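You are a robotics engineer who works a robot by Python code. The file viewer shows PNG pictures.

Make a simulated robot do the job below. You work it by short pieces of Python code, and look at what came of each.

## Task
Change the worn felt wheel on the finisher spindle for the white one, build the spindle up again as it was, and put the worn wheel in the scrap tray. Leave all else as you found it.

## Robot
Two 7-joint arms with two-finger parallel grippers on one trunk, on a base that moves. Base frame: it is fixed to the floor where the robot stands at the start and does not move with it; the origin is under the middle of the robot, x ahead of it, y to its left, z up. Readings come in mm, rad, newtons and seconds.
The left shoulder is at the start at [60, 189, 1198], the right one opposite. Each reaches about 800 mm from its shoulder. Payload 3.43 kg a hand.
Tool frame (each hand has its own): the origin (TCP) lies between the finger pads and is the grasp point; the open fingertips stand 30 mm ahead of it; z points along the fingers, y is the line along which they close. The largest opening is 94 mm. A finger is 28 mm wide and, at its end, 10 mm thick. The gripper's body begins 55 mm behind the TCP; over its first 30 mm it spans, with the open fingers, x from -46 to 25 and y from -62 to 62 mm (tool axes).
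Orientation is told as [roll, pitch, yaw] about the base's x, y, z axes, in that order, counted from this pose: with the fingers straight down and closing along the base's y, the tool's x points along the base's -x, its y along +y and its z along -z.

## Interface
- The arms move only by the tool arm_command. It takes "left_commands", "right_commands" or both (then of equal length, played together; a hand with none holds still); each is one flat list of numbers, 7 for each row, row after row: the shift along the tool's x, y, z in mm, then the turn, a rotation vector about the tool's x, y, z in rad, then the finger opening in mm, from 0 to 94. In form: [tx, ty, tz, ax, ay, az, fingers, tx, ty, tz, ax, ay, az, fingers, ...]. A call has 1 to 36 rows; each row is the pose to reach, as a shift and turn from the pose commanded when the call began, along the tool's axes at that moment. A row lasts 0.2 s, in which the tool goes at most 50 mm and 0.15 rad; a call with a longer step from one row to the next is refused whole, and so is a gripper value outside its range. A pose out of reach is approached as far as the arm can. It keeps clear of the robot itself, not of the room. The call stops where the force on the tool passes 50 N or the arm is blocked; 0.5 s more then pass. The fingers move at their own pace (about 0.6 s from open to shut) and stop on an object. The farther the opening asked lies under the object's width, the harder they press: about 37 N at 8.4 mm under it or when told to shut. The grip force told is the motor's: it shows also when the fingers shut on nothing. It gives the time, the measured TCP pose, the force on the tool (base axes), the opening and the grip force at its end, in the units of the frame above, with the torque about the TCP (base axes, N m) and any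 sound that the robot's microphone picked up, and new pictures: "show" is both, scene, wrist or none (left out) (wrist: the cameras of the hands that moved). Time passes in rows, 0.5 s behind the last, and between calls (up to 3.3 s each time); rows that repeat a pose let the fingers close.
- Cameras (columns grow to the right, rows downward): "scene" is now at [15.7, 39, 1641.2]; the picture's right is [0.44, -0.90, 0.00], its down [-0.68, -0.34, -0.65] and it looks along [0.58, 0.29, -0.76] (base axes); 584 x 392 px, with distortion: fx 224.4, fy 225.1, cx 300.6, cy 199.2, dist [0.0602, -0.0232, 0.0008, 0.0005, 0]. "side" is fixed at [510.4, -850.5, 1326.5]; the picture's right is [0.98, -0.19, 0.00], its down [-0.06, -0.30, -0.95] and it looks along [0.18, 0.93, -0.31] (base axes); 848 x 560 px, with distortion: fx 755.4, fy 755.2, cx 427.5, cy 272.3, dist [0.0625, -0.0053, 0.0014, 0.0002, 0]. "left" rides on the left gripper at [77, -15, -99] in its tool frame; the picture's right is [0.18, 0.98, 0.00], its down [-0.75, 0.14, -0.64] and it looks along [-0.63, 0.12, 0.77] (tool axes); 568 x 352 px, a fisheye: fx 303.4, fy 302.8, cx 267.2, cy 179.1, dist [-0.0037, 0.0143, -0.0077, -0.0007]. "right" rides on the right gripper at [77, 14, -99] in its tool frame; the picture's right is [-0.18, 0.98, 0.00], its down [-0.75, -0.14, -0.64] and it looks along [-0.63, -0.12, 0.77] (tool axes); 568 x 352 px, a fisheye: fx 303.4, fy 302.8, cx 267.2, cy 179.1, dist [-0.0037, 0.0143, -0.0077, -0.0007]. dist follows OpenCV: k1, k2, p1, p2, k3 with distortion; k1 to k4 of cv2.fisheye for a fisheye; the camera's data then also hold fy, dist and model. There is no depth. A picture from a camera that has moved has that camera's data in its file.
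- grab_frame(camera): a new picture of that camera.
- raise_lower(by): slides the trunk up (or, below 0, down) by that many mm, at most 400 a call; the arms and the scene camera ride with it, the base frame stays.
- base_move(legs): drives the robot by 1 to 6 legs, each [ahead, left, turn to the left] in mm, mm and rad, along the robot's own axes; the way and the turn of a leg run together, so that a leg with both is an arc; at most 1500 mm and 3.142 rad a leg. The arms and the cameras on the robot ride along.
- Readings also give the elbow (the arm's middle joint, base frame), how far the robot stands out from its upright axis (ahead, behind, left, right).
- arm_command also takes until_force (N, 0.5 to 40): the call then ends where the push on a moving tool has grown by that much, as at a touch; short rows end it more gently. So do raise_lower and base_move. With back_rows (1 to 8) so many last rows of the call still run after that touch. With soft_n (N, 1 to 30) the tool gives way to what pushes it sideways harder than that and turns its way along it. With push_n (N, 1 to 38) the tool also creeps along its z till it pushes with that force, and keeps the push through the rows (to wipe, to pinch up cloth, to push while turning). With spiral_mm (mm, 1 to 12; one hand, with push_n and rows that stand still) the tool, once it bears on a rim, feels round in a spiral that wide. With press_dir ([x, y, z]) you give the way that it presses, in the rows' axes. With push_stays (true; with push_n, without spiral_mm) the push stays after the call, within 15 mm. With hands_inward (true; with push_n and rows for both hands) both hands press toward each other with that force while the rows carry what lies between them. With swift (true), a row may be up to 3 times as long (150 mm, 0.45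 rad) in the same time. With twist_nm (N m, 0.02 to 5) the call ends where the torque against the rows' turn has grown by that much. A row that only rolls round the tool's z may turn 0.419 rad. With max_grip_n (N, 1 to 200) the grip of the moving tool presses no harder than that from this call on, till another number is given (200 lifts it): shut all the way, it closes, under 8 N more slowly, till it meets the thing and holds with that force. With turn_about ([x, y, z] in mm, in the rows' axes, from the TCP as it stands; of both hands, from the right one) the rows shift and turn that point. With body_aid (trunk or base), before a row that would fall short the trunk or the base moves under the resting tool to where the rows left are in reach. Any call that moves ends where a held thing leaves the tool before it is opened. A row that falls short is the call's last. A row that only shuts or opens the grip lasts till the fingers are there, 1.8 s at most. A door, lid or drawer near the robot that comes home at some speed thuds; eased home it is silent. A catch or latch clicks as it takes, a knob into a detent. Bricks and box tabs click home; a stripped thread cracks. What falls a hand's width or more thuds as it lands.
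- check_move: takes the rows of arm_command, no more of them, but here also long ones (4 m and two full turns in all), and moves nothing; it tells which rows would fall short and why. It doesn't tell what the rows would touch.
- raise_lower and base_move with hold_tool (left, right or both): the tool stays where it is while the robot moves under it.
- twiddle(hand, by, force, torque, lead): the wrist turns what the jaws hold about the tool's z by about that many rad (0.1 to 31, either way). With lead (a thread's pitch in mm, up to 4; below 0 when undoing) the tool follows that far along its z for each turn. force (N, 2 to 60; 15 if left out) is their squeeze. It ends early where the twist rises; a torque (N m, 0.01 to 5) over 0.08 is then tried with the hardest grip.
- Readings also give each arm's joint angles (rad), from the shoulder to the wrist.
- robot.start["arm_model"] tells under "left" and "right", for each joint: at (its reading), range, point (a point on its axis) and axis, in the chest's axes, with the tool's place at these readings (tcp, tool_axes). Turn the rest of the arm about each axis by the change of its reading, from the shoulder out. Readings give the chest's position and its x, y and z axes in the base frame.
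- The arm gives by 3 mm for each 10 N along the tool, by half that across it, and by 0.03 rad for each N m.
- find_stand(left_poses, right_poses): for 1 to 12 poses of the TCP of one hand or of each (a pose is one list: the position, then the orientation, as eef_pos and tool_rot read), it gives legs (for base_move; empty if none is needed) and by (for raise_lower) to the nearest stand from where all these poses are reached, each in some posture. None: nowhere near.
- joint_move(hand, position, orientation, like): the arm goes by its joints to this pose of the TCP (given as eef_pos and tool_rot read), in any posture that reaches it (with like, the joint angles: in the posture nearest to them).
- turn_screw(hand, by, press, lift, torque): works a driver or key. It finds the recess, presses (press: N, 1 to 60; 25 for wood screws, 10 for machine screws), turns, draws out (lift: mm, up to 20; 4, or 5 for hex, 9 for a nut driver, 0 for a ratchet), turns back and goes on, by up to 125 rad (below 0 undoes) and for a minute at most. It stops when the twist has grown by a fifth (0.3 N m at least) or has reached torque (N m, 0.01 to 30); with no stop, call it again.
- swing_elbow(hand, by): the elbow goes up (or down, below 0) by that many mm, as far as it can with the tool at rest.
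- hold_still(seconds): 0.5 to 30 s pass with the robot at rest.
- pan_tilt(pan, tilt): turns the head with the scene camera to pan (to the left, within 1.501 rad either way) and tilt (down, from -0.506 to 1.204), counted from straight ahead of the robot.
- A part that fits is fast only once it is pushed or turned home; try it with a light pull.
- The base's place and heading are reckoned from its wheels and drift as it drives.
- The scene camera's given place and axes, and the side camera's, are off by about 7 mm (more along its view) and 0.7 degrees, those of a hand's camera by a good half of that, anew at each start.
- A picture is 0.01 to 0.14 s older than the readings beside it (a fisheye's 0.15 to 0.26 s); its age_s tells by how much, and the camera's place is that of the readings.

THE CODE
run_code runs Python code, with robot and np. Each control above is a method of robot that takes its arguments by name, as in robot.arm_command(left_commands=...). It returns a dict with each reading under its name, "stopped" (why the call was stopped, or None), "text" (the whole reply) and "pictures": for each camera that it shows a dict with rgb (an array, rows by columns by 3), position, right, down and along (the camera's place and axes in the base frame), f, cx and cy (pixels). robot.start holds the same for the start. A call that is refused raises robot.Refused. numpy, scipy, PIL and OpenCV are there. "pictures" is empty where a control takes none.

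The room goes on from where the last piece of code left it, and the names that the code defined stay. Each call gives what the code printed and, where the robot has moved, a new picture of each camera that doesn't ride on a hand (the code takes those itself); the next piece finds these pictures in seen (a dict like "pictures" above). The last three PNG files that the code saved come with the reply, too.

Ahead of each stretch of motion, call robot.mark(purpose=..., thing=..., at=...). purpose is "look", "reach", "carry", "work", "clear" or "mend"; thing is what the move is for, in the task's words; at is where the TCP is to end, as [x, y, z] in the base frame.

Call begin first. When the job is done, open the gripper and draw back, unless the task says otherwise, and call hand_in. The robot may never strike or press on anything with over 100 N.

Request:
begin()

```text
The code runs in /workdir/runs/start0.
clock: 0.0
left_eef_pos: [371.1, 463.1, 1132.8]
left_tool_rot: [-0.002, 0.002, -0.001]
left_contact_force: [-0.2, 0.0, 0.1]
left_wrist_torque: [-0.03, -0.02, -0.01]
left_gripper_width: 93.8
left_gripper_force: 0.0
left_joint angles: [0.723, 0.449, 0.031, 1.702, 0.0, 0.96, -0.723]
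left_elbow: [188.7, 302.0, 1466.3]
right_eef_pos: [286.1, 23.6, 1153.1]
right_tool_rot: [0.0, -0.001, 0.0]
right_contact_force: [0.1, 0.2, 0.7]
right_wrist_torque: [0.05, 0.03, -0.01]
right_gripper_width: 94.1
right_gripper_force: 0.0
right_joint angles: [-0.752, 0.026, 0.218, 2.009, 0.0, 0.89, 0.752]
right_elbow: [113.9, -138.3, 1504.0]
trunk travel left (down, up): [-770.0, 220.0]
robot x, y, heading: [2.2, 0.0, 0.002]
stands out: [425.0, 230.0, 526.0, 280.0]
chest position: [0.9, 1.8, 1197.5]
chest axes: [[1.0, 0.0, -0.0009], [0.0, 1.0, -0.0012], [0.0009, 0.0012, 1.0]]
head pan, tilt: [0.461, 0.862]
at 0 s; pictures: scene, side
```

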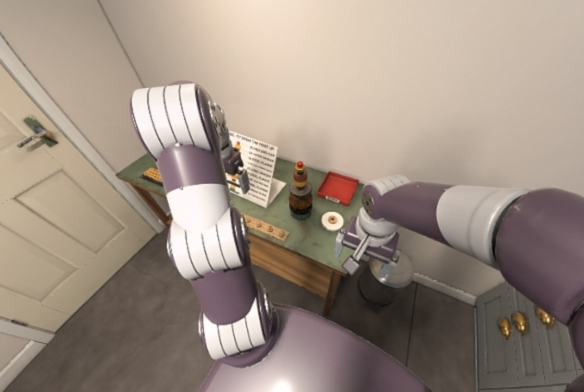

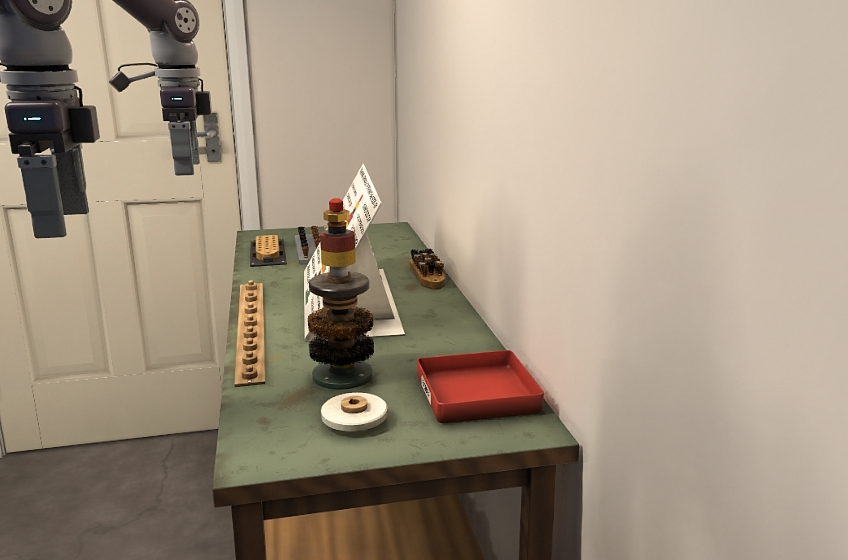

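```python
from PIL import Image
import cv2, os
print(os.getcwd())
print(robot.start.keys())
print(robot.start['text'])
for k,v in robot.start['pictures'].items():
    print(k,{a:b for a,b in v.items() if a!='rgb'})
def crop(p,box,s,name):
    im=Image.fromarray(p['rgb'] if isinstance(p,dict) else p).crop(box)
    im=im.resize((int(im.width*s),int(im.height*s)),Image.BICUBIC); im.save(name)
P=robot.start['pictures']
crop(P['side'],(220,150,560,450),3.5,'a.png')
crop(P['scene'],(200,110,400,270),5,'b.png')
print(robot.start['arm_model'])
```

```text
/workdir/runs/start0
dict_keys(['stopped', 'text', 'clock', 'left_eef_pos', 'left_tool_rot', 'left_contact_force', 'left_wrist_torque', 'left_gripper_width', 'left_gripper_force', 'left_joint angles', 'left_elbow', 'right_eef_pos', 'right_tool_rot', 'right_contact_force', 'right_wrist_torque', 'right_gripper_width', 'right_gripper_force', 'right_joint angles', 'right_elbow', 'trunk travel left (down, up)', 'robot x, y, heading', 'stands out', 'chest position', 'chest axes', 'head pan, tilt', 'pictures', 'arm_model'])
clock: 0.0
left_eef_pos: [371.1, 463.1, 1132.8]
left_tool_rot: [-0.002, 0.002, -0.001]
left_contact_force: [-0.2, 0.0, 0.1]
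left_wrist_torque: [-0.03, -0.02, -0.01]
left_gripper_width: 93.8
left_gripper_force: 0.0
left_joint angles: [0.723, 0.449, 0.031, 1.702, 0.0, 0.96, -0.723]
left_elbow: [188.7, 302.0, 1466.3]
right_eef_pos: [286.1, 23.6, 1153.1]
right_tool_rot: [0.0, -0.001, 0.0]
right_contact_force: [0.1, 0.2, 0.7]
right_wrist_torque: [0.05, 0.03, -0.01]
right_gripper_width: 94.1
right_gripper_force: 0.0
right_joint angles: [-0.752, 0.026, 0.218, 2.009, 0.0, 0.89, 0.752]
right_elbow: [113.9, -138.3, 1504.0]
trunk travel left (down, up): [-770.0, 220.0]
robot x, y, heading: [2.2, 0.0, 0.002]
stands out: [425.0, 230.0, 526.0, 280.0]
chest position: [0.9, 1.8, 1197.5]
chest axes: [[1.0, 0.0, -0.0009], [0.0, 1.0, -0.0012], [0.0009, 0.0012, 1.0]]
head pan, tilt: [0.461, 0.862]
scene {'position': array([  15.7,   39. , 1641.2]), 'right': array([ 4.449e-01, -8.956e-01,  7.000e-04]), 'down': array([-0.6802, -0.3384, -0.6502]), 'along': array([ 0.5826,  0.2888, -0.7597]), 'f': 224.4, 'cx': 300.6, 'cy': 199.2, 'fy': 225.1, 'dist': array([ 0.0602, -0.0232,  0.0008,  0.0005,  0.    ]), 'model': 'radial', 'age_s': 0.045}
right {'position': array([ 209.5,   38. , 1251.3]), 'right': array([ 0.184 ,  0.9829, -0.001 ]), 'down': array([ 0.7542, -0.1405,  0.6414]), 'along': array([ 0.6303, -0.1188, -0.7672]), 'f': 303.4, 'cx': 267.2, 'cy': 179.1, 'fy': 302.8, 'dist': array([-0.0037,  0.0143, -0.0077, -0.0007]), 'model': 'fisheye', 'age_s': 0.236}
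left {'position': array([ 294.5,  451.8, 1232.1]), 'right': array([-0.1835,  0.983 ,  0.0013]), 'down': array([0.7547, 0.1401, 0.6409]), 'along': array([ 0.6298,  0.1186, -0.7676]), 'f': 303.4, 'cx': 267.2, 'cy': 179.1, 'fy': 302.8, 'dist': array([-0.0037,  0.0143, -0.0077, -0.0007]), 'model': 'fisheye', 'age_s': 0.221}
side {'position': array([ 510.4, -850.5, 1326.5]), 'right': array([ 0.9819, -0.1892,  0.    ]), 'down': array([-0.0588, -0.305 , -0.9505]), 'along': array([ 0.1798,  0.9334, -0.3106]), 'f': 755.4, 'cx': 427.5, 'cy': 272.3, 'fy': 755.2, 'dist': array([ 0.0625, -0.0053,  0.0014,  0.0002,  0.    ]), 'model': 'radial', 'age_s': 0.079}
{'left': {'at': [0.72274, 0.44838, 0.03194, 1.70135, -0.00035, 0.95993, -0.72257], 'range': [[-2.25147, 2.25147], [-0.31416, 2.70526], [-0.45379, 1.65806], [0.03491, 2.56563], [-2.86234, 2.86234], [-2.00713, 0.95993], [-3.00197, 3.00197]], 'point': [[59.0, 187.5, -99.3], [58.9, 187.3, 0.7], [110.4, 232.7, 143.9], [188.4, 301.4, 268.8], [256.5, 361.5, 247.7], [369.6, 461.3, 142.5], [369.6, 461.4, 72.5]], 'axis': [[-0.0009, -0.0012, 1.0], [-0.6615, 0.75, 0.0003], [-0.6615, 0.75, 0.0003], [-0.6615, 0.75, 0.0003], [-0.6149, -0.5426, 0.5723], [-0.6614, 0.7501, 0.0006], [-0.0009, -0.0016, 1.0]], 'slides': [False, False, False, False, False, False, False], 'tcp': [369.7, 461.6, -62.5], 'tool_axes': [[-1.0, 0.0, -0.0009], [0.0, 1.0, 0.0016], [0.0009, 0.0016, -1.0]]}, 'right': {'at': [-0.75241, 0.02583, 0.21747, 2.00887, 0.0, 0.88942, 0.75259], 'range': [[-2.25147, 2.25147], [-0.31416, 2.70526], [-0.45379, 1.65806], [0.03491, 2.56563], [-2.86234, 2.86234], [-2.00713, 0.95993], [-3.00197, 3.00197]], 'point': [[59.0, -190.2, -99.8], [58.9, -190.3, 0.2], [61.8, -187.7, 158.9], [114.1, -138.8, 304.8], [179.2, -77.9, 277.3], [283.6, 19.9, 161.7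], [283.6, 20.0, 91.7]], 'axis': [[0.0009, 0.0012, -1.0], [-0.6834, 0.73, 0.0003], [-0.6834, 0.73, 0.0003], [-0.6834, 0.73, 0.0003], [0.5676, 0.5317, -0.6286], [-0.6835, 0.73, 0.0003], [0.0009, 0.0012, -1.0]], 'slides': [False, False, False, False, False, False, False], 'tcp': [283.8, 20.2, -43.3], 'tool_axes': [[-1.0, 0.0001, -0.0009], [0.0001, 1.0, 0.0012], [0.0009, 0.0012, -1.0]]}}
at 0 s; pictures: a.png, b.png
```

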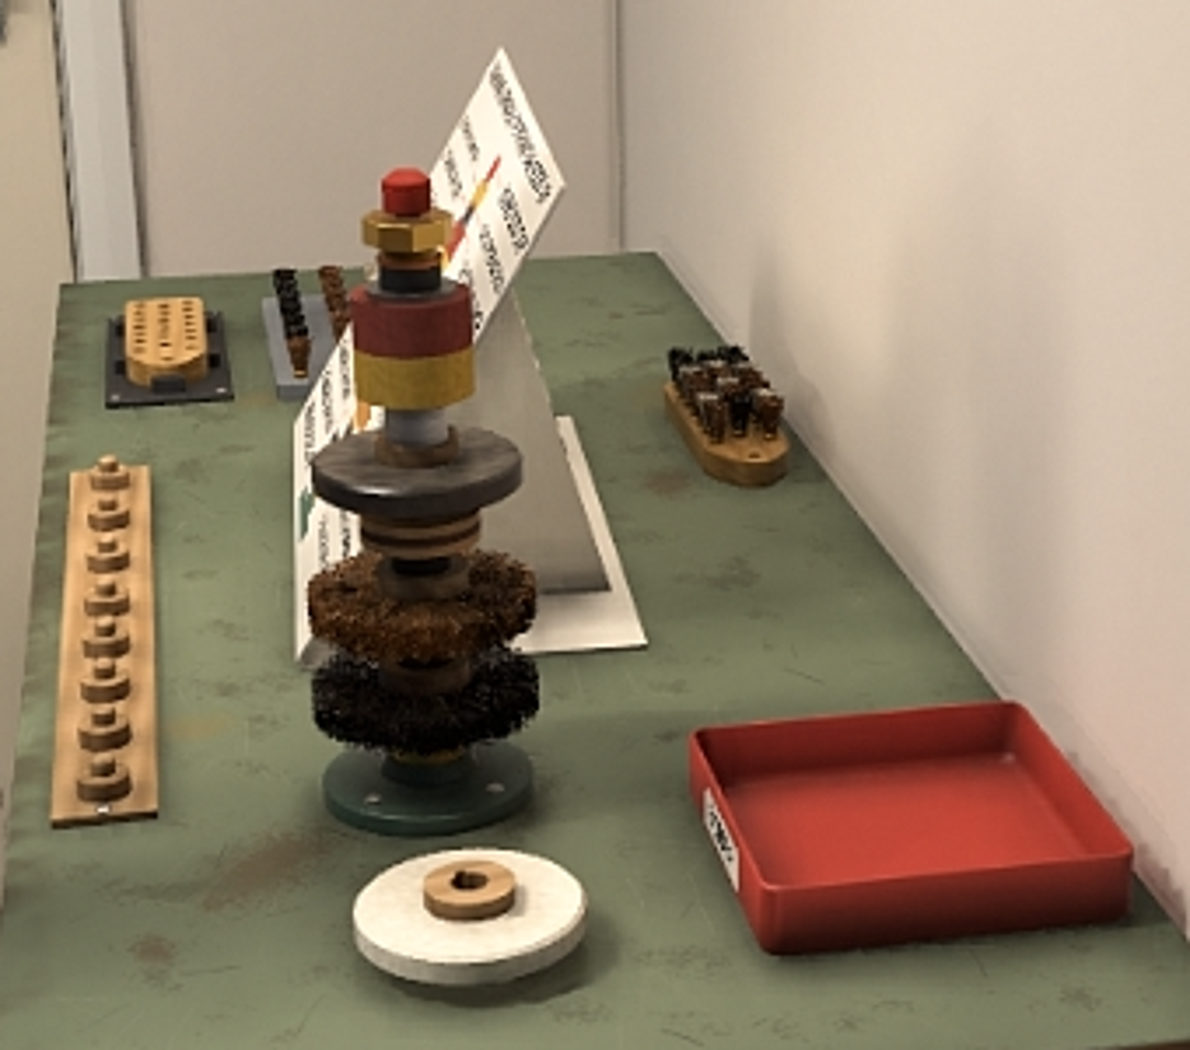

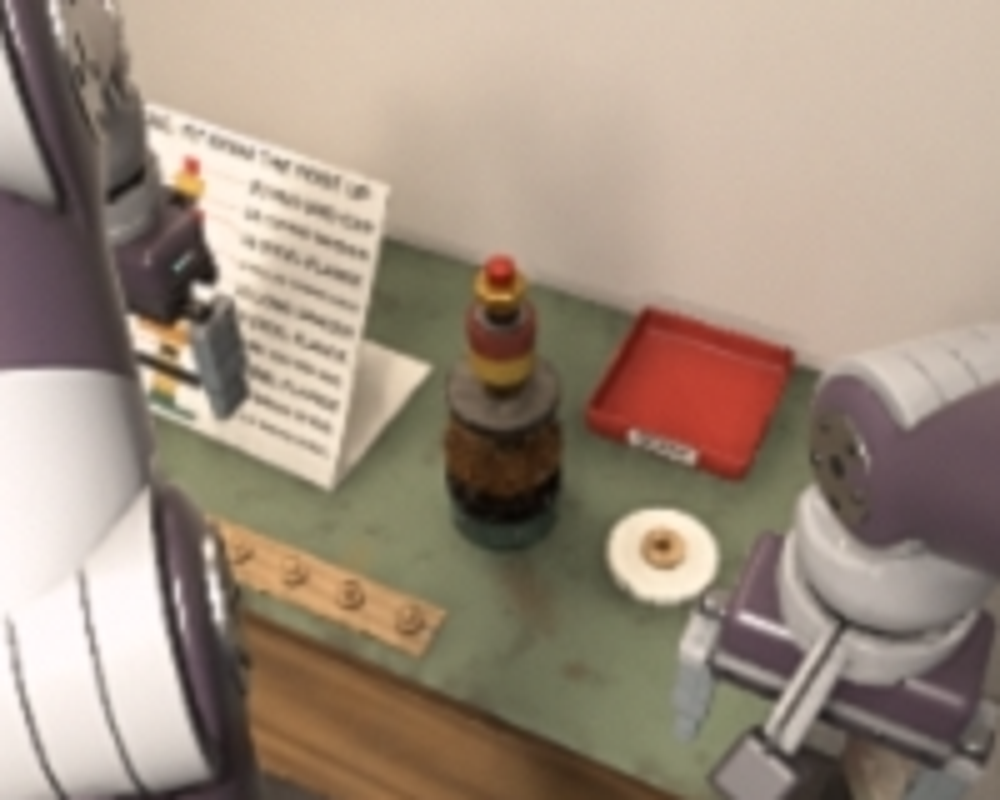

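```python
crop(P['left'],(0,0,568,352),2.5,'a.png')
crop(P['right'],(0,0,568,352),2.5,'b.png')
crop(P['side'],(295,185,385,325),8,'c.png')
```

```text
at 0 s; pictures: a.png, b.png, c.png
```

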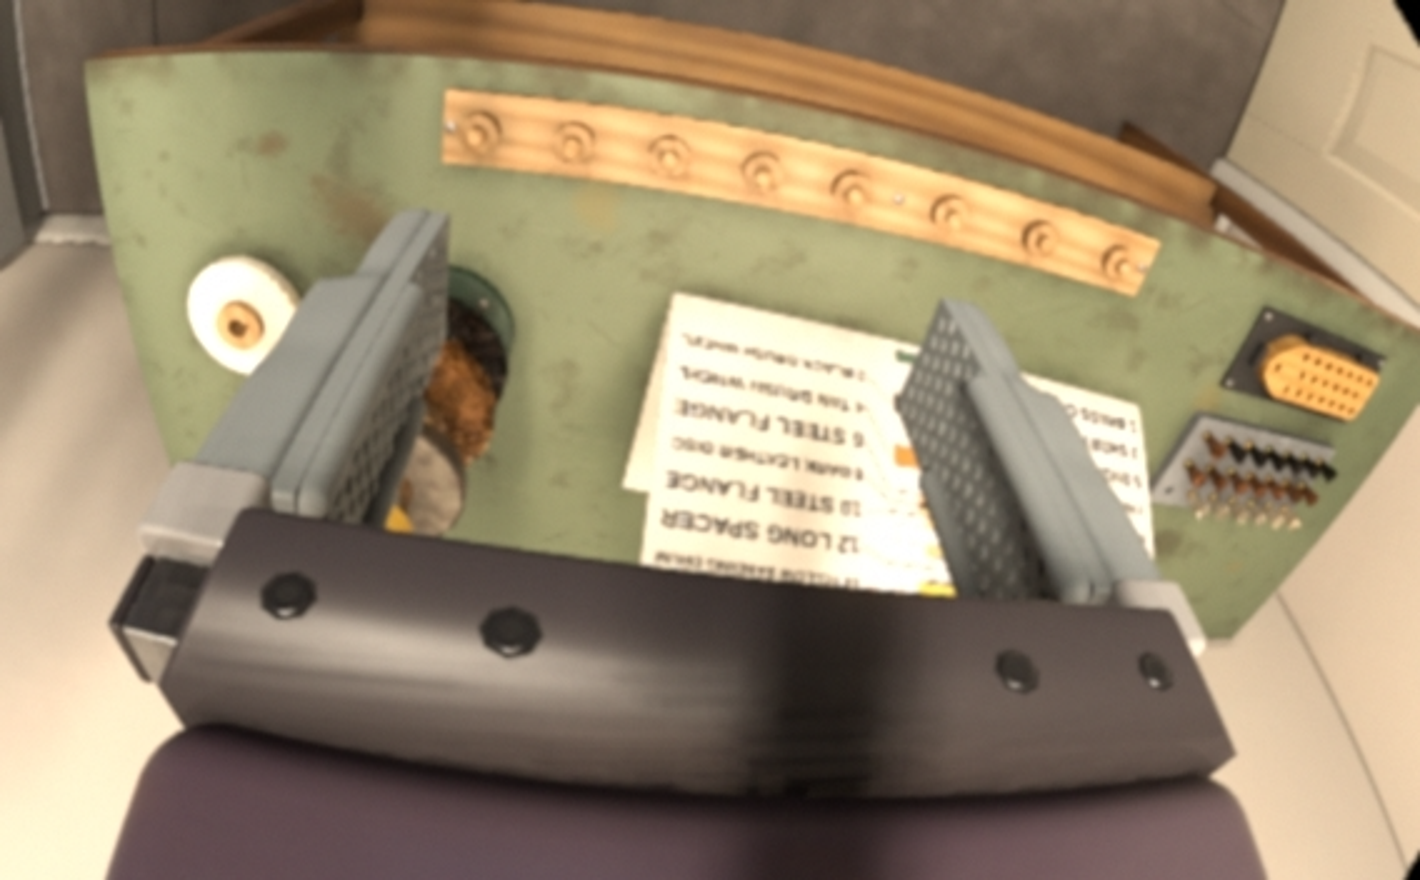

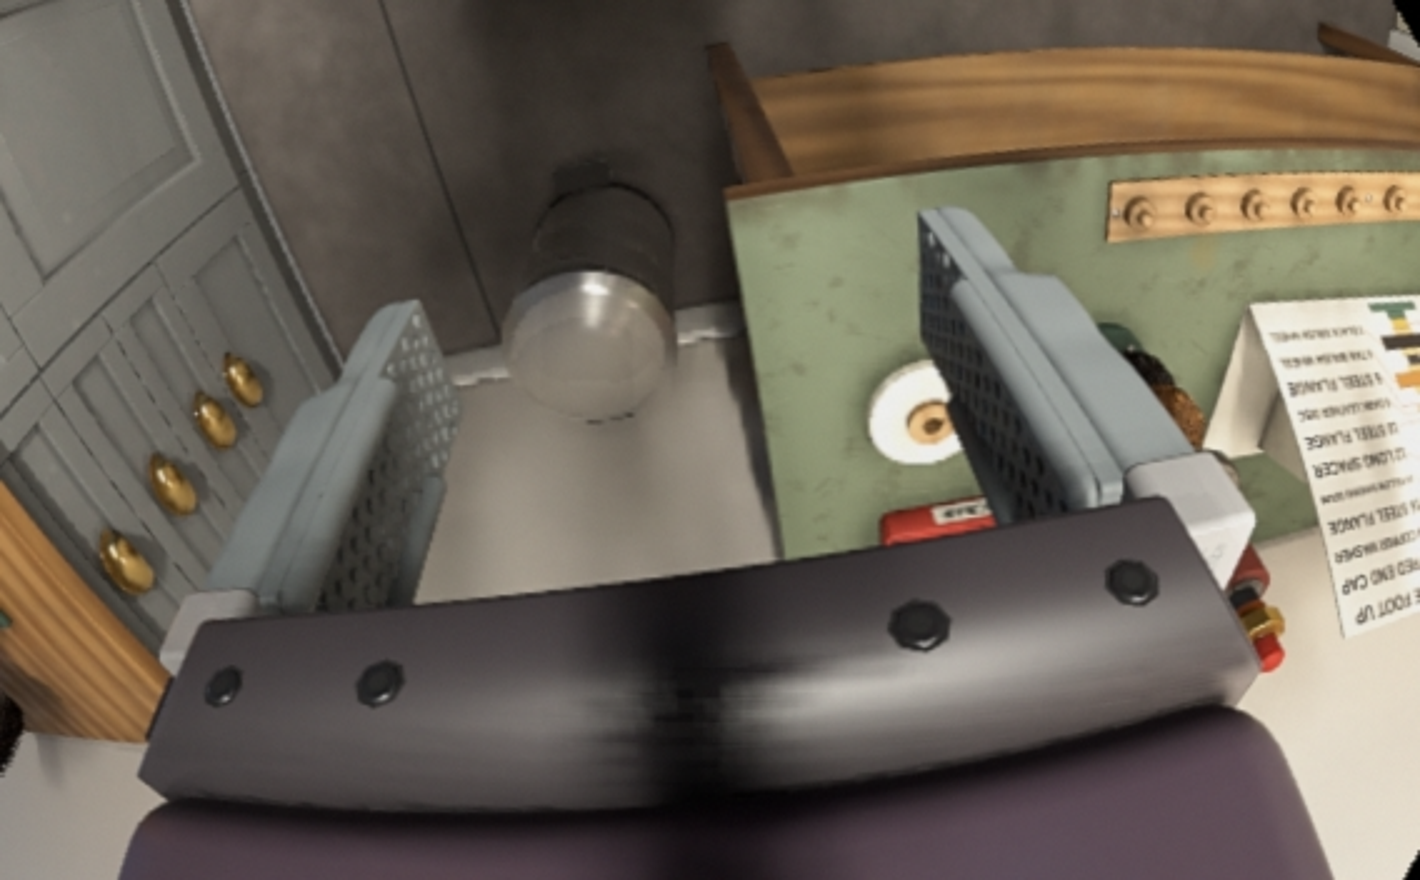

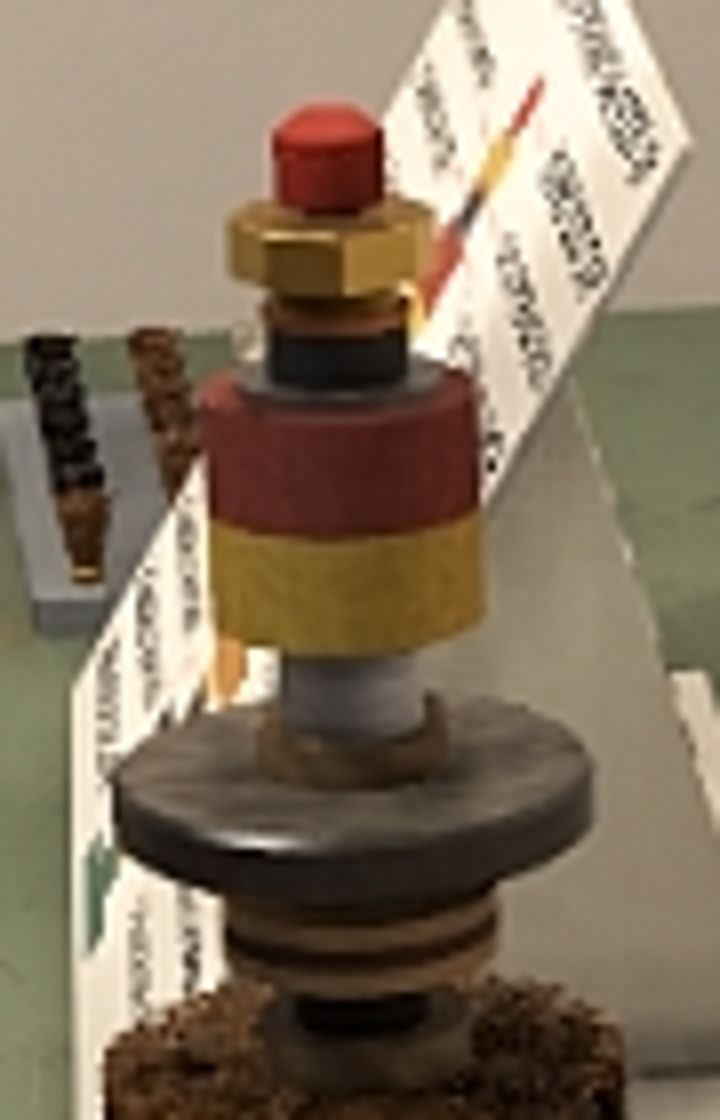

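```python
from scipy.spatial.transform import Rotation as Rot
np.set_printoptions(precision=2,suppress=True)
def KD(p):
    return np.array([[p['f'],0,p['cx']],[0,p['fy'],p['cy']],[0,0,1.]]),np.array(p['dist'],float)
def CR(p):
    R=np.array([p['right'],p['down'],p['along']],float)
    U,S,Vt=np.linalg.svd(R); return U@Vt
def ray(p,uv):
    K,D=KD(p); x=np.array([[uv]],float)
    n=(cv2.fisheye.undistortPoints(x,K,D) if p['model']=='fisheye' else cv2.undistortPoints(x,K,D))[0,0]
    d=CR(p).T@np.array([n[0],n[1],1.]); return np.array(p['position'],float),d/np.linalg.norm(d)
def proj(p,X):
    K,D=KD(p); X=np.atleast_2d(np.array(X,float)); c=(X-p['position'])@CR(p).T
    if p['model']=='fisheye':
        r=np.hypot(c[:,0],c[:,1]); th=np.arctan2(r,c[:,2]); td=th*(1+D[0]*th**2+D[1]*th**4+D[2]*th**6+D[3]*th**8)
        s=td/np.maximum(r,1e-9); return np.c_[K[0,0]*c[:,0]*s+K[0,2],K[1,1]*c[:,1]*s+K[1,2]]
    return cv2.projectPoints(c,np.zeros(3),np.zeros(3),K,D)[0][:,0]
def tri(obs):
    A=np.zeros((3,3));b=np.zeros(3);rs=[ray(p,uv) for p,uv in obs]
    for o,d in rs:
        M=np.eye(3)-np.outer(d,d);A+=M;b+=M@o
    X=np.linalg.solve(A,b); return X,[round(float(np.linalg.norm(np.cross(X-o,d))),1) for o,d in rs]
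def onz(p,uv,z):
    o,d=ray(p,uv); return o+d*(z-o[2])/d[2]
S,C,L,R_=P['side'],P['scene'],P['left'],P['right']
sd=lambda x,y:(220+x/3.5-.5,150+y/3.5-.5); sc=lambda x,y:(200+x/5-.5,110+y/5-.5); h=lambda x,y:(x/2.5-.5,y/2.5-.5)
print('white hole',tri([(S,sd(468,880)),(C,sc(662,545)),(L,h(237,326)),(R_,h(930,425))]))
print('cap top',tri([(S,sd(405,172)),(C,sc(500,266)),(R_,h(1274,662))]))
print('peg1',tri([(S,sd(103,762)),(C,sc(412,617)),(L,h(477,136)),(R_,h(1143,215))]))
print('peg2',tri([(S,sd(104,714)),(C,sc(349,594)),(L,h(573,146)),(R_,h(1205,211))]))
print('peg8',tri([(S,sd(109,458)),(L,h(1124,269))]))
print('table corner',tri([(S,(213,489)),(L,h(86,63)),(R_,h(727,200))]))
print('strip corner',tri([(S,sd(52,822)),(C,sc(424,655)),(L,h(445,90)),(R_,h(1110,182))]))
print('tray',tri([(S,sd(765,890)),(C,sc(748,466))]),tri([(S,sd(692,735)),(C,sc(588,412))]),tri([(S,sd(1018,703)),(C,sc(648,310))]),tri([(S,sd(1130,853)),(C,sc(793,348))]))
print('sign top',tri([(S,sd(565,185)),(C,sc(388,186)),(R_,h(1346,636))]), tri([(S,sd(298,662)),(C,sc(332,488)),(R_,h(1252,304)),(L,h(675,294))]))
```

```text
white hole (array([603.18, 177.66, 792.92]), [10.2, 18.3, 6.2, 2.8])
cap top (array([ 596.49,  337.78, 1071.21]), [10.0, 14.3, 4.8])
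peg1 (array([443.81, 354.13, 779.42]), [9.0, 16.6, 5.9, 4.7])
peg2 (array([442.2 , 415.68, 778.43]), [9.2, 14.5, 4.5, 3.3])
peg8 (array([429.35, 815.98, 780.43]), [4.9, 4.9])
table corner (array([402.36,  40.7 , 753.54]), [3.8, 1.6, 2.3])
strip corner (array([420.88, 329.  , 764.4 ]), [10.4, 17.8, 5.4, 3.8])
tray (array([725.23, 133.84, 803.43]), [13.5, 13.5]) (array([723.62, 299.86, 800.28]), [13.7, 13.7]) (array([886.43, 301.19, 803.41]), [13.7, 13.7]) (array([891.49, 142.46, 804.9 ]), [17.8, 17.8])
sign top (array([ 690.72,  495.17, 1026.97]), [11.3, 16.9, 5.8]) (array([541.76, 499.17, 766.92]), [11.6, 18.2, 3.7, 4.4])
at 0 s; pictures: none, as the robot has not moved
```

```python
import time
crop(S,(0,0,240,250),5,'a.png')
# average several frames for less noise
def avg(cam,n=8):
    fr=[robot.grab_frame(camera=cam) for _ in range(n)]
    ps=[f['pictures'][cam] if 'pictures' in f else f for f in fr]
    p=dict(ps[-1]); p['rgb']=np.mean([q['rgb'].astype(float) for q in ps],0).round().astype(np.uint8); return p
f=robot.grab_frame(camera='side'); print(f.keys(), f.get('text'))
S0=avg('side',6)
crop(S0,(295,185,385,325),8,'b.png')
crop(S0,(230,270,400,440),6,'c.png')
```

```text
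dict_keys(['stopped', 'text', 'taken', 'pictures']) taken
at 0 s; pictures: a.png, b.png, c.png
```

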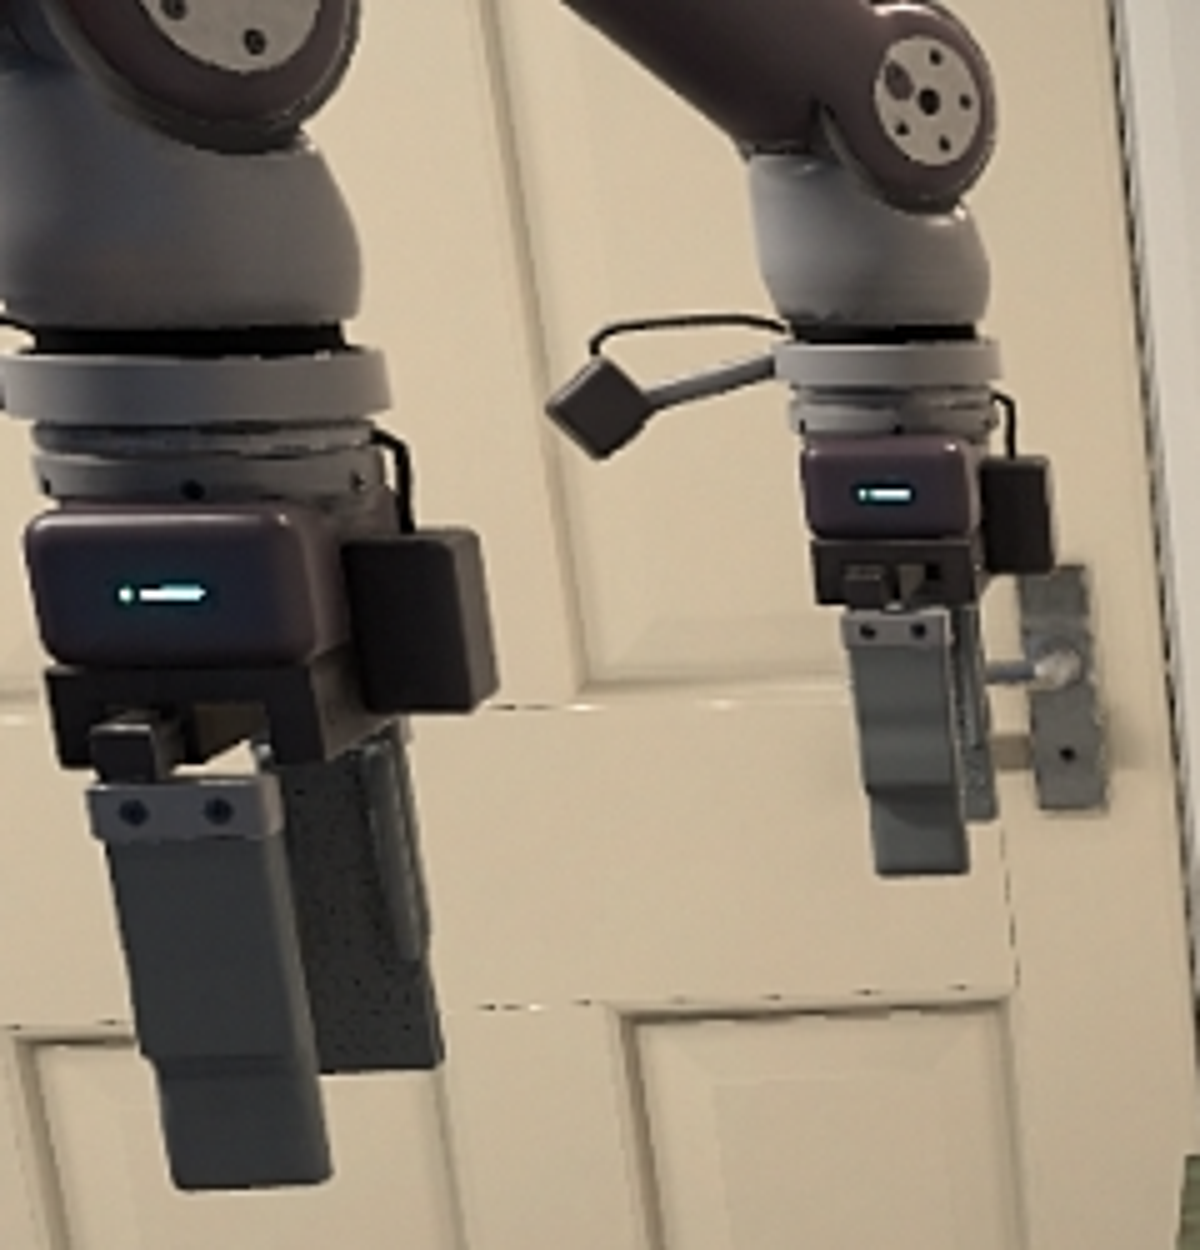

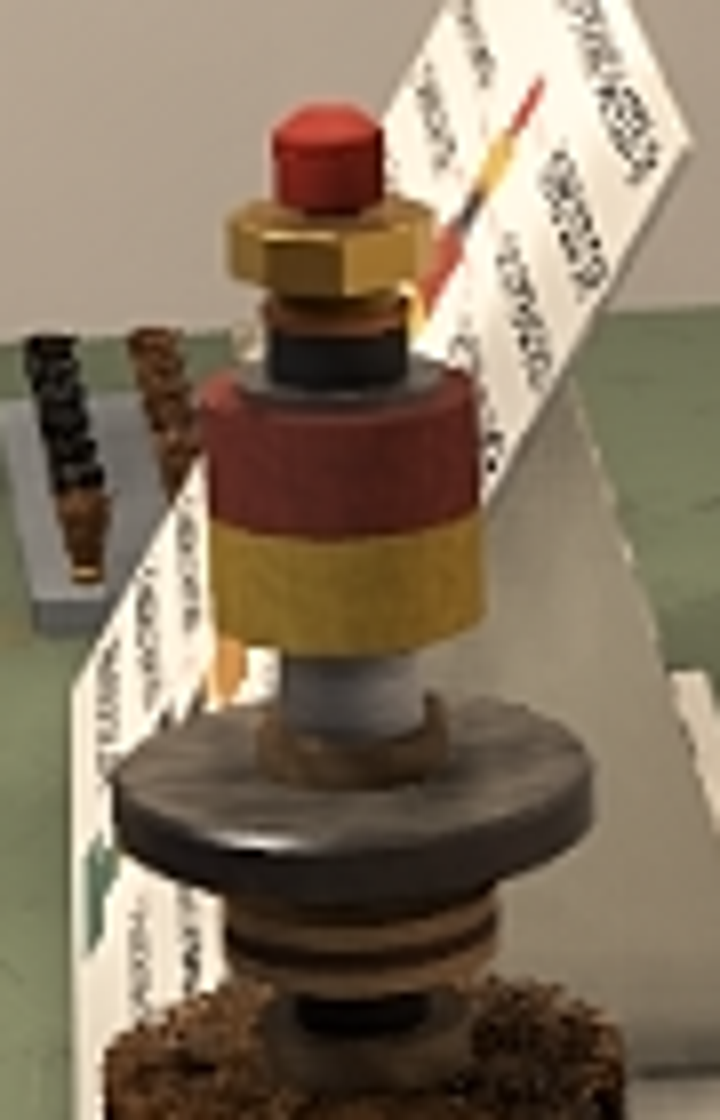

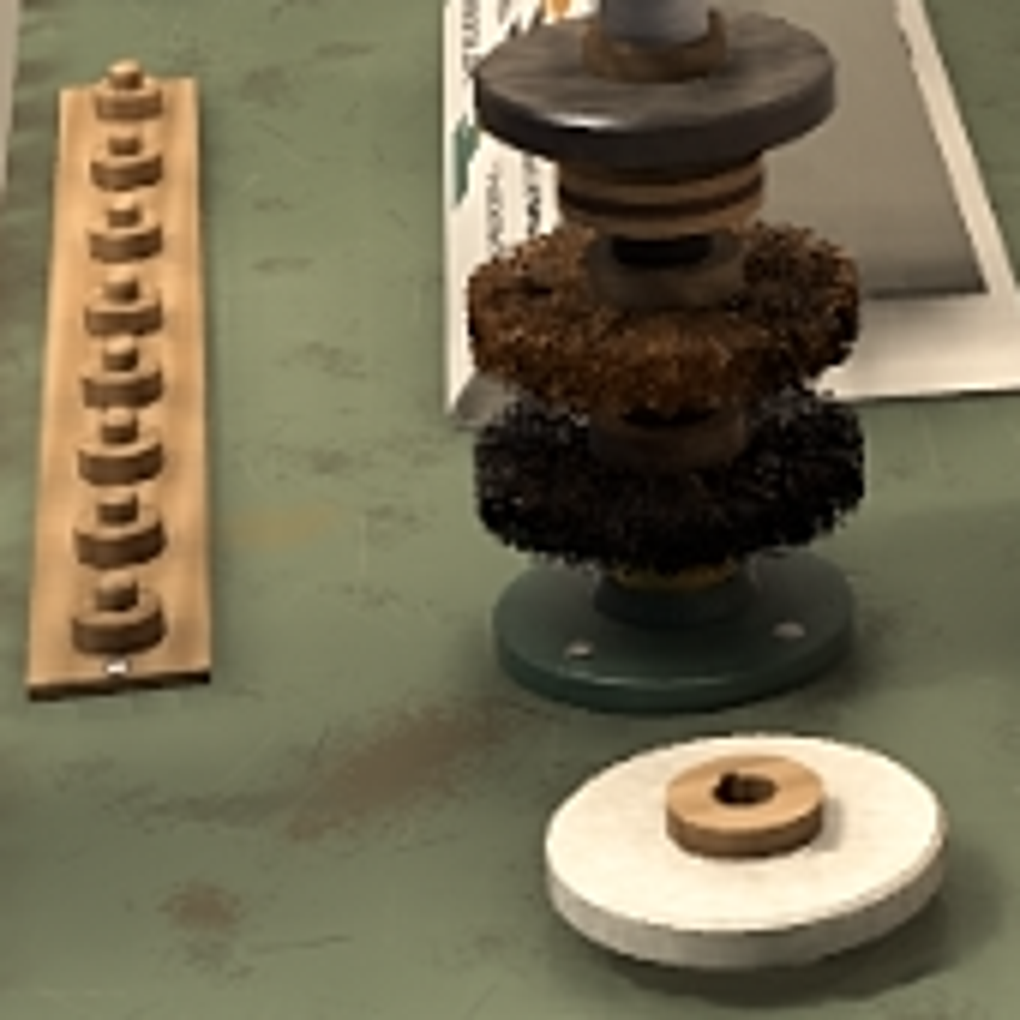

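```python
from scipy.optimize import least_squares
def adj(p,x):
    q=dict(p); R=Rot.from_rotvec(x[3:6]).as_matrix()
    q['position']=np.array(p['position'])+x[:3]
    for k in('right','down','along'): q[k]=R@np.array(p[k])
    return q
f5=lambda x,y:(x/5-.5,y/5-.5)
cams=dict(S=S,C=C,L=L,R=R_); sig=dict(S=(7,.012),C=(7,.012),L=(4,.007),R=(4,.007))
known=[('S',f5(174,1190),(272.1,-33.4,1123.1)),('S',f5(333,1181),(300.1,-33.4,1123.1)),('S',f5(445,1067),(300.1,70.6,1123.1)),
('S',f5(876,877),(357.1,406.1,1102.8)),('S',f5(970,873),(385.1,406.1,1102.8)),('S',f5(999,819),(385.1,510.1,1102.8))]
pts={'wh':[('S',sd(468,880)),('C',sc(662,545)),('L',h(237,326)),('R',h(930,425))],
'cap':[('S',sd(405,172)),('C',sc(500,266)),('R',h(1274,662))],
'p1':[('S',sd(103,762)),('C',sc(412,617)),('L',h(477,136)),('R',h(1143,215))],
'p2':[('S',sd(104,714)),('C',sc(349,594)),('L',h(573,146)),('R',h(1205,211))],
'p8':[('S',sd(109,458)),('L',h(1124,269))],
'tc':[('S',(213,489)),('L',h(86,63)),('R',h(727,200))],
'stc':[('S',sd(52,818)),('C',sc(424,655)),('L',h(445,90)),('R',h(1110,182))],
't1':[('S',sd(765,890)),('C',sc(748,466))],'t2':[('S',sd(692,735)),('C',sc(588,412))],'t3':[('S',sd(1018,703)),('C',sc(648,310))],'t4':[('S',sd(1130,853)),('C',sc(793,348))],
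'sg':[('S',sd(565,185)),('C',sc(388,186)),('R',h(1346,636))],'sb':[('S',sd(298,662)),('C',sc(332,488)),('R',h(1252,304)),('L',h(675,294))]}
names=list(pts); ck=list(cams)
x0=np.r_[np.zeros(24),np.concatenate([tri([(cams[c],uv) for c,uv in pts[n]])[0] for n in names])]
def res(x):
    cs={k:adj(cams[k],x[6*i:6*i+6]) for i,k in enumerate(ck)}; r=[]
    for i,k in enumerate(ck): r+=list(x[6*i:6*i+3]/sig[k][0])+list(x[6*i+3:6*i+6]/sig[k][1])
    for c,uv,X in known: r+=list((proj(cs[c],X)[0]-uv)/.7)
    for j,n in enumerate(names):
        for c,uv in pts[n]: r+=list((proj(cs[c],x[24+3*j:27+3*j])[0]-uv)/.8)
    return np.array(r)
sol=least_squares(res,x0,x_scale=np.r_[np.tile([1,1,1,.001,.001,.001],4),np.ones(3*len(names))]); x=sol.x
print(np.sqrt(np.mean(sol.fun**2)))
for i,k in enumerate(ck): print(k,x[6*i:6*i+3],np.degrees(x[6*i+3:6*i+6]))
W={n:x[24+3*j:27+3*j] for j,n in enumerate(names)}
for n in W: print(n,W[n])
Sa=adj(S,x[:6]); BA0=x.copy()
sp=W['cap']
def zfront(p,uv,cxy,r):
    o,d=ray(p,uv); dh=np.linalg.norm(d[:2]); t=(np.linalg.norm(cxy-o[:2])-r)/dh; return (o+t*d)[2]
z8=lambda x,y:(295+x/8-.5,185+y/8-.5)
for n,xx,yy,r in[('cap edge',328,152,11.5),('cap bot',330,213,11.5),('nut top',335,243,19),('nut bot',335,293,19),('washer top',337,318,14),('washer bot',337,333,14),('sp bot',338,386,14),('fl top',340,400,22),('fl bot',340,413,22),('red bot',345,540,28),('yel bot',348,657,28),('long bot',352,741,14),('hub top',353,757,20),('hub bot',353,789,20),('wh top',355,853,50),('wh bot',355,905,50)]:
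    print(n,round(zfront(Sa,z8(xx,yy),sp[:2],r),1))
```

```text
0.46031840329707635
S [5.38 0.16 4.66] [ 0.01  0.05 -0.42]
C [-0.91  3.13 -2.51] [ 0.23  0.81 -0.2 ]
L [ 3.2  -0.29  1.23] [ 0.14 -0.39  0.01]
R [4.89 2.1  0.13] [ 0.21 -0.06 -0.22]
wh [607.   180.02 790.69]
cap [ 603.79  344.05 1067.46]
p1 [448.13 359.18 777.73]
p2 [447.25 420.15 776.85]
p8 [441.44 821.26 781.46]
tc [409.73  43.91 755.71]
stc [424.38 333.4  763.78]
t1 [729.89 141.67 792.73]
t2 [729.48 309.39 789.43]
t3 [894.7  309.73 791.65]
t4 [896.36 148.71 790.55]
sg [ 699.09  502.13 1022.09]
sb [547.61 503.99 763.44]
cap edge 1061.8
cap bot 1049.4
nut top 1045.1
nut bot 1034.9
washer top 1028.5
washer bot 1025.4
sp bot 1014.4
fl top 1013.6
fl bot 1010.9
red bot 986.2
yel bot 961.7
long bot 939.2
hub top 937.7
hub bot 930.8
wh top 927.5
wh bot 916.5
at 0 s; pictures: none, as the robot has not moved
```

```python
AM=robot.start['arm_model']; R0=np.diag([-1.,1,-1])
def Rm(rpy): return Rot.from_euler('xyz',rpy).as_matrix()@R0
def rpy_of(R): return Rot.from_matrix(R@R0.T).as_euler('xyz')
def ori(tilt,yaw): return np.array([0,-np.radians(tilt),np.radians(yaw)])
def fk(hand,q,full=False):
    m=AM[hand]; R=np.eye(3); t=np.zeros(3); ps=[]
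    for i in range(7):
        a=np.array(m['axis'][i]); p=np.array(m['point'][i]); ps.append(R@p+t)
        Ri=Rot.from_rotvec(a/np.linalg.norm(a)*(q[i]-m['at'][i])).as_matrix()
        t=R@(p-Ri@p)+t; R=R@Ri
    out=(R@np.array(m['tcp'])+t, R@np.array(m['tool_axes']).T)
    return out+(ps,) if full else out
def ik(hand,pos,R,q0,chest):
    rg=np.array(AM[hand]['range']); mid=rg.mean(1); hw=(rg[:,1]-rg[:,0])/2
    def f(q):
        p,Rr=fk(hand,q); return np.r_[p+chest-pos,200*Rot.from_matrix(Rr@R.T).as_rotvec(),0.5*((q-mid)/hw)**3]
    s=least_squares(f,np.clip(q0,rg[:,0]+1e-3,rg[:,1]-1e-3),bounds=(rg[:,0],rg[:,1]),max_nfev=60)
    return s.x,np.linalg.norm(s.fun[:6])
Lp=[('cap',[604,344,1085],ori(0,0)),('cap up',[604,344,1115],ori(0,0)),('top45',[590,344,1110],ori(45,0)),('low45',[590,344,960],ori(45,0)),('p1 d',[448,359,805],ori(0,0)),('p1',[435,359,800],ori(45,0)),('p4',[435,557,800],ori(45,0)),('p8',[430,821,800],ori(45,0)),('wh45',[595,180,812],ori(45,0))]
Rp=[('cap',[604,344,1085],ori(0,0)),('top45',[590,344,1110],ori(45,0)),('low45',[590,344,960],ori(45,0)),('wh45',[595,180,812],ori(45,0)),('tray',[800,225,815],ori(45,0))]
for bx,by,t in[(60,300,100),(90,300,100),(60,300,200)]:
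    print('stand',bx,by,t)
    for hand,PP in(('left',Lp),('right',Rp)):
        for n,p,o in PP:
            q,e=ik(hand,np.array(p,float),Rm(o),np.array(AM[hand]['at']),np.array([bx,by,1197.5+t])); print(' ',hand,n,round(e,1),q)
try:
    r=robot.find_stand(left_poses=[list(p)+list(o) for n,p,o in Lp[:8]],right_poses=[list(p)+list(o) for n,p,o in Rp[1:]]); print(r['text'])
except Exception as e: print(e)
```

```text
stand 60 300 100
  left cap 0.0 [-0.29  0.96  0.05  1.3   0.    0.83  0.29]
  left cap up 0.0 [-0.29  0.91  0.03  1.31  0.    0.89  0.29]
  left top45 0.0 [-0.41  0.53  0.44  1.82  0.66 -0.48 -0.3 ]
  left low45 0.0 [-0.41  0.96  0.51  1.55  0.47 -0.68 -0.07]
  left p1 d 0.0 [-0.37  1.35  0.34  1.41  0.04  0.04  0.33]
  left p1 0.0 [-0.65  1.34  0.87  1.24  0.51 -1.04  0.21]
  left p4 22.8 [ 0.46  1.08  1.66  0.42  2.57  0.78 -3.  ]
  left p8 0.0 [ 1.11  1.6   0.33  1.05 -1.27 -0.72  0.22]
  left wh45 0.0 [-0.75  1.78  0.15  0.72  1.33 -0.52 -0.71]
  right cap 0.0 [-0.45  1.1  -0.04  1.12 -0.    0.96  0.45]
  right top45 0.0 [-0.62  0.36  0.93  1.24 -1.73  0.43  2.22]
  right low45 0.0 [-0.62  0.97  0.6   1.28  0.88 -0.57 -0.32]
  right wh45 0.0 [-0.21  1.44  0.54  1.12  0.22 -0.74 -0.02]
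  right tray 48.5 [-0.2   2.14 -0.21  0.34  2.03 -0.13 -1.89]
stand 90 300 100
  left cap 0.0 [-0.31  0.86  0.08  1.46  0.    0.74  0.3 ]
  left cap up 0.0 [-0.31  0.81  0.06  1.47  0.    0.8   0.3 ]
  left top45 0.0 [-0.45  0.45  0.51  1.89  0.65 -0.54 -0.24]
  left low45 0.0 [-0.45  0.86  0.66  1.56  0.47 -0.74 -0.03]
  left p1 d 0.0 [-0.41  1.32  0.39  1.49 -0.03 -0.06  0.43]
  left p1 0.0 [-0.74  1.39  0.78  1.37  0.56 -1.11  0.31]
  left p4 32.3 [ 0.55  1.07  1.66  0.49  2.47  0.82 -3.  ]
  left p8 0.0 [ 1.18  1.58  0.34  1.12 -1.29 -0.75  0.15]
  left wh45 0.0 [-0.8   1.68  0.23  0.84  1.21 -0.57 -0.53]
  right cap 0.0 [-0.48  0.98  0.04  1.27 -0.    0.86  0.48]
  right top45 0.0 [-0.67  0.27  1.    1.31 -1.78  0.47  2.31]
  right low45 0.0 [-0.67  0.94  0.6   1.4   0.83 -0.63 -0.22]
  right wh45 0.0 [-0.23  1.38  0.64  1.16  0.22 -0.82  0.01]
  right tray 24.5 [-0.22  2.16 -0.21  0.34  1.99 -0.15 -1.85]
stand 60 300 200
  left cap 0.0 [-0.29  1.17  0.09  1.2   0.    0.69  0.29]
  left cap up 0.0 [-0.29  1.1   0.08  1.24  0.    0.72  0.29]
  left top45 0.0 [-0.41  0.78  0.56  1.63  0.51 -0.62 -0.12]
  left low45 0.0 [-0.42  1.3   0.5   1.27  0.45 -0.71 -0.05]
  left p1 d 0.0 [-0.37  1.72  0.31  0.98  0.01  0.13  0.36]
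  left p1 0.0 [-0.65  1.81  0.62  0.9   0.55 -0.94  0.14]
  left p4 12.7 [ 0.43  1.72  1.32  0.03  2.6   0.71 -3.  ]
  left p8 0.0 [ 1.11  2.22  0.01  0.5  -1.57 -0.69  0.61]
  left wh45 34.0 [-0.72  2.35 -0.22  0.34  1.57 -0.42 -1.02]
  right cap 0.0 [-0.45  1.3   0.03  0.99 -0.    0.83  0.45]
  right top45 0.0 [-0.62  0.53  1.29  0.75 -1.8   0.44  2.3 ]
  right low45 0.0 [-0.62  1.38  0.41  1.11  0.81 -0.6  -0.25]
  right wh45 0.0 [-0.21  1.95  0.25  0.75  0.26 -0.61 -0.07]
  right tray 106.4 [-0.19  2.26 -0.21  0.34  1.01 -0.11 -0.87]
legs: None
by: None
at 0 s; pictures: scene, side
```

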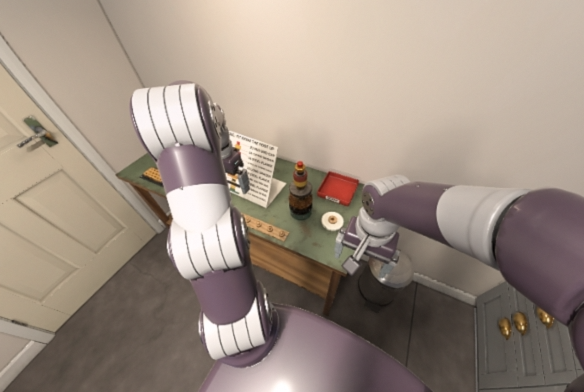

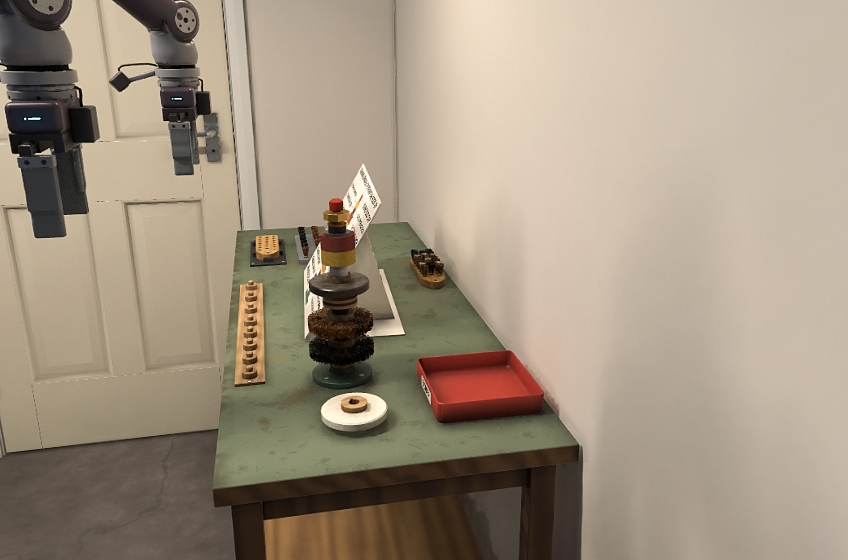

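```python
def ikm(hand,pos,R,chest):
    best=None
    for q0 in([0,1,.4,1.4,0.01,-.3,0],AM[hand]['at']):
        q,e=ik(hand,np.array(pos,float),R,np.array(q0,float),np.array(chest,float))
        if best is None or e<best[1]-.3: best=(q,e)
    return best
for bx,by,t in[(110,290,60),(100,250,60)]:
    print('stand',bx,by,t)
    for hand,PP in(('left',Lp),('right',Rp)):
        for n,p,o in PP:
            q,e=ikm(hand,p,Rm(o),[bx,by,1197.5+t]); print(' ',hand,n,round(e,1),q)
```

```text
stand 110 290 60
  left cap 0.0 [-0.3   0.73  0.08  1.58  0.    0.76  0.3 ]
  left cap up 0.0 [-0.3   0.68  0.05  1.58  0.    0.83  0.3 ]
  left top45 0.0 [-0.45  0.3   0.48  2.02  0.7  -0.49 -0.31]
  left low45 0.0 [-0.45  0.68  0.72  1.7   0.47 -0.75 -0.02]
  left p1 d 0.0 [-0.4   1.09  0.57  1.58 -0.02 -0.1   0.42]
  left p1 0.0 [-0.78  1.2   0.93  1.49  0.57 -1.17  0.36]
  left p4 0.0 [ 0.58  1.2   1.    1.49 -0.42 -1.27 -0.3 ]
  left p8 0.0 [ 1.25  1.45  0.33  1.29 -1.33 -0.76  0.11]
  left wh45 0.0 [-0.81  1.44  0.35  1.08  1.07 -0.62 -0.33]
  right cap 0.0 [-0.51  0.87  0.03  1.35 -0.    0.89  0.51]
  right top45 0.0 [-0.72  0.5   0.32  1.85  1.26 -0.52 -0.65]
  right low45 0.0 [-0.72  0.85  0.49  1.6   0.89 -0.65 -0.21]
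  right wh45 0.0 [-0.28  1.21  0.69  1.35  0.25 -0.89  0.04]
  right tray 0.0 [-0.25  1.84  0.01  0.57  1.33 -0.18 -1.15]
stand 100 250 60
  left cap 0.0 [-0.21  0.73  0.08  1.58  0.    0.76  0.21]
  left cap up 0.0 [-0.21  0.68  0.05  1.58  0.    0.83  0.21]
  left top45 0.0 [-0.32  0.28  0.5   2.03  0.49 -0.48 -0.22]
  left low45 0.0 [-0.32  0.67  0.74  1.71  0.32 -0.76 -0.01]
  left p1 d 0.0 [-0.27  1.08  0.6   1.58 -0.01 -0.11  0.28]
  left p1 0.0 [-0.54  1.2   0.99  1.48  0.39 -1.25  0.28]
  left p4 0.0 [ 0.74  1.2   0.93  1.47 -0.55 -1.15 -0.33]
  left p8 0.0 [ 1.25  1.51  0.28  1.11 -1.5  -0.74  0.34]
  left wh45 0.0 [-0.73  1.39  0.41  1.15  0.88 -0.65 -0.21]
  right cap 2.9 [-0.57  1.07 -0.21  1.32 -0.    0.96  0.57]
  right top45 0.0 [-0.78  0.6   0.25  1.74  1.46 -0.53 -0.83]
  right low45 0.0 [-0.78  0.95  0.39  1.51  1.07 -0.61 -0.37]
  right wh45 0.0 [-0.39  1.24  0.64  1.31  0.38 -0.82  0.02]
  right tray 7.2 [-0.32  2.09 -0.21  0.34  2.18 -0.26 -1.97]
at 0 s; pictures: none, as the robot has not moved
```

```python
robot.mark(purpose='reach',thing='finisher spindle',at=[481,753,1193])
r=robot.raise_lower(by=60); print(r['stopped'])
r=robot.base_move(legs=[[110,290,0]]); print(r['text'])
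last=r
def g(cam): return robot.grab_frame(camera=cam)['pictures'][cam]
L1,R1,C1,S1=g('left'),g('right'),g('scene'),g('side')
def rot180(p): return p['rgb'][::-1,::-1].copy()
crop(rot180(L1),(0,0,568,352),2.5,'a.png'); crop(rot180(R1),(0,0,568,352),2.5,'b.png')
print(S1['position'])
```

```text
None
clock: 3.6
left_eef_pos: [478.7, 753.9, 1194.7]
left_tool_rot: [-0.001, 0.002, -0.003]
left_contact_force: [0.8, 0.3, 0.8]
left_wrist_torque: [0.02, 0.02, 0.03]
left_gripper_width: 93.8
left_gripper_force: 0.0
left_joint angles: [0.721, 0.447, 0.03, 1.703, 0.0, 0.962, -0.721]
left_elbow: [296.0, 594.5, 1526.5]
right_eef_pos: [391.9, 311.2, 1212.2]
right_tool_rot: [0.001, 0.001, -0.002]
right_contact_force: [-0.6, 0.2, 0.4]
right_wrist_torque: [0.02, -0.01, 0.01]
right_gripper_width: 94.1
right_gripper_force: 0.0
right_joint angles: [-0.75, 0.024, 0.218, 2.011, 0.0, 0.892, 0.752]
right_elbow: [223.9, 157.0, 1562.1]
trunk travel left (down, up): [-830.0, 160.0]
robot x, y, heading: [108.1, 294.2, 0.001]
stands out: [424.0, 250.0, 524.0, 282.0]
chest position: [107.4, 292.9, 1257.2]
chest axes: [[1.0, -0.0005, -0.0002], [0.0005, 1.0, 0.0006], [0.0002, -0.0006, 1.0]]
head pan, tilt: [0.461, 0.862]
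[ 510.4 -850.5 1326.5]
at 4 s; pictures: scene, side, a.png, b.png
```

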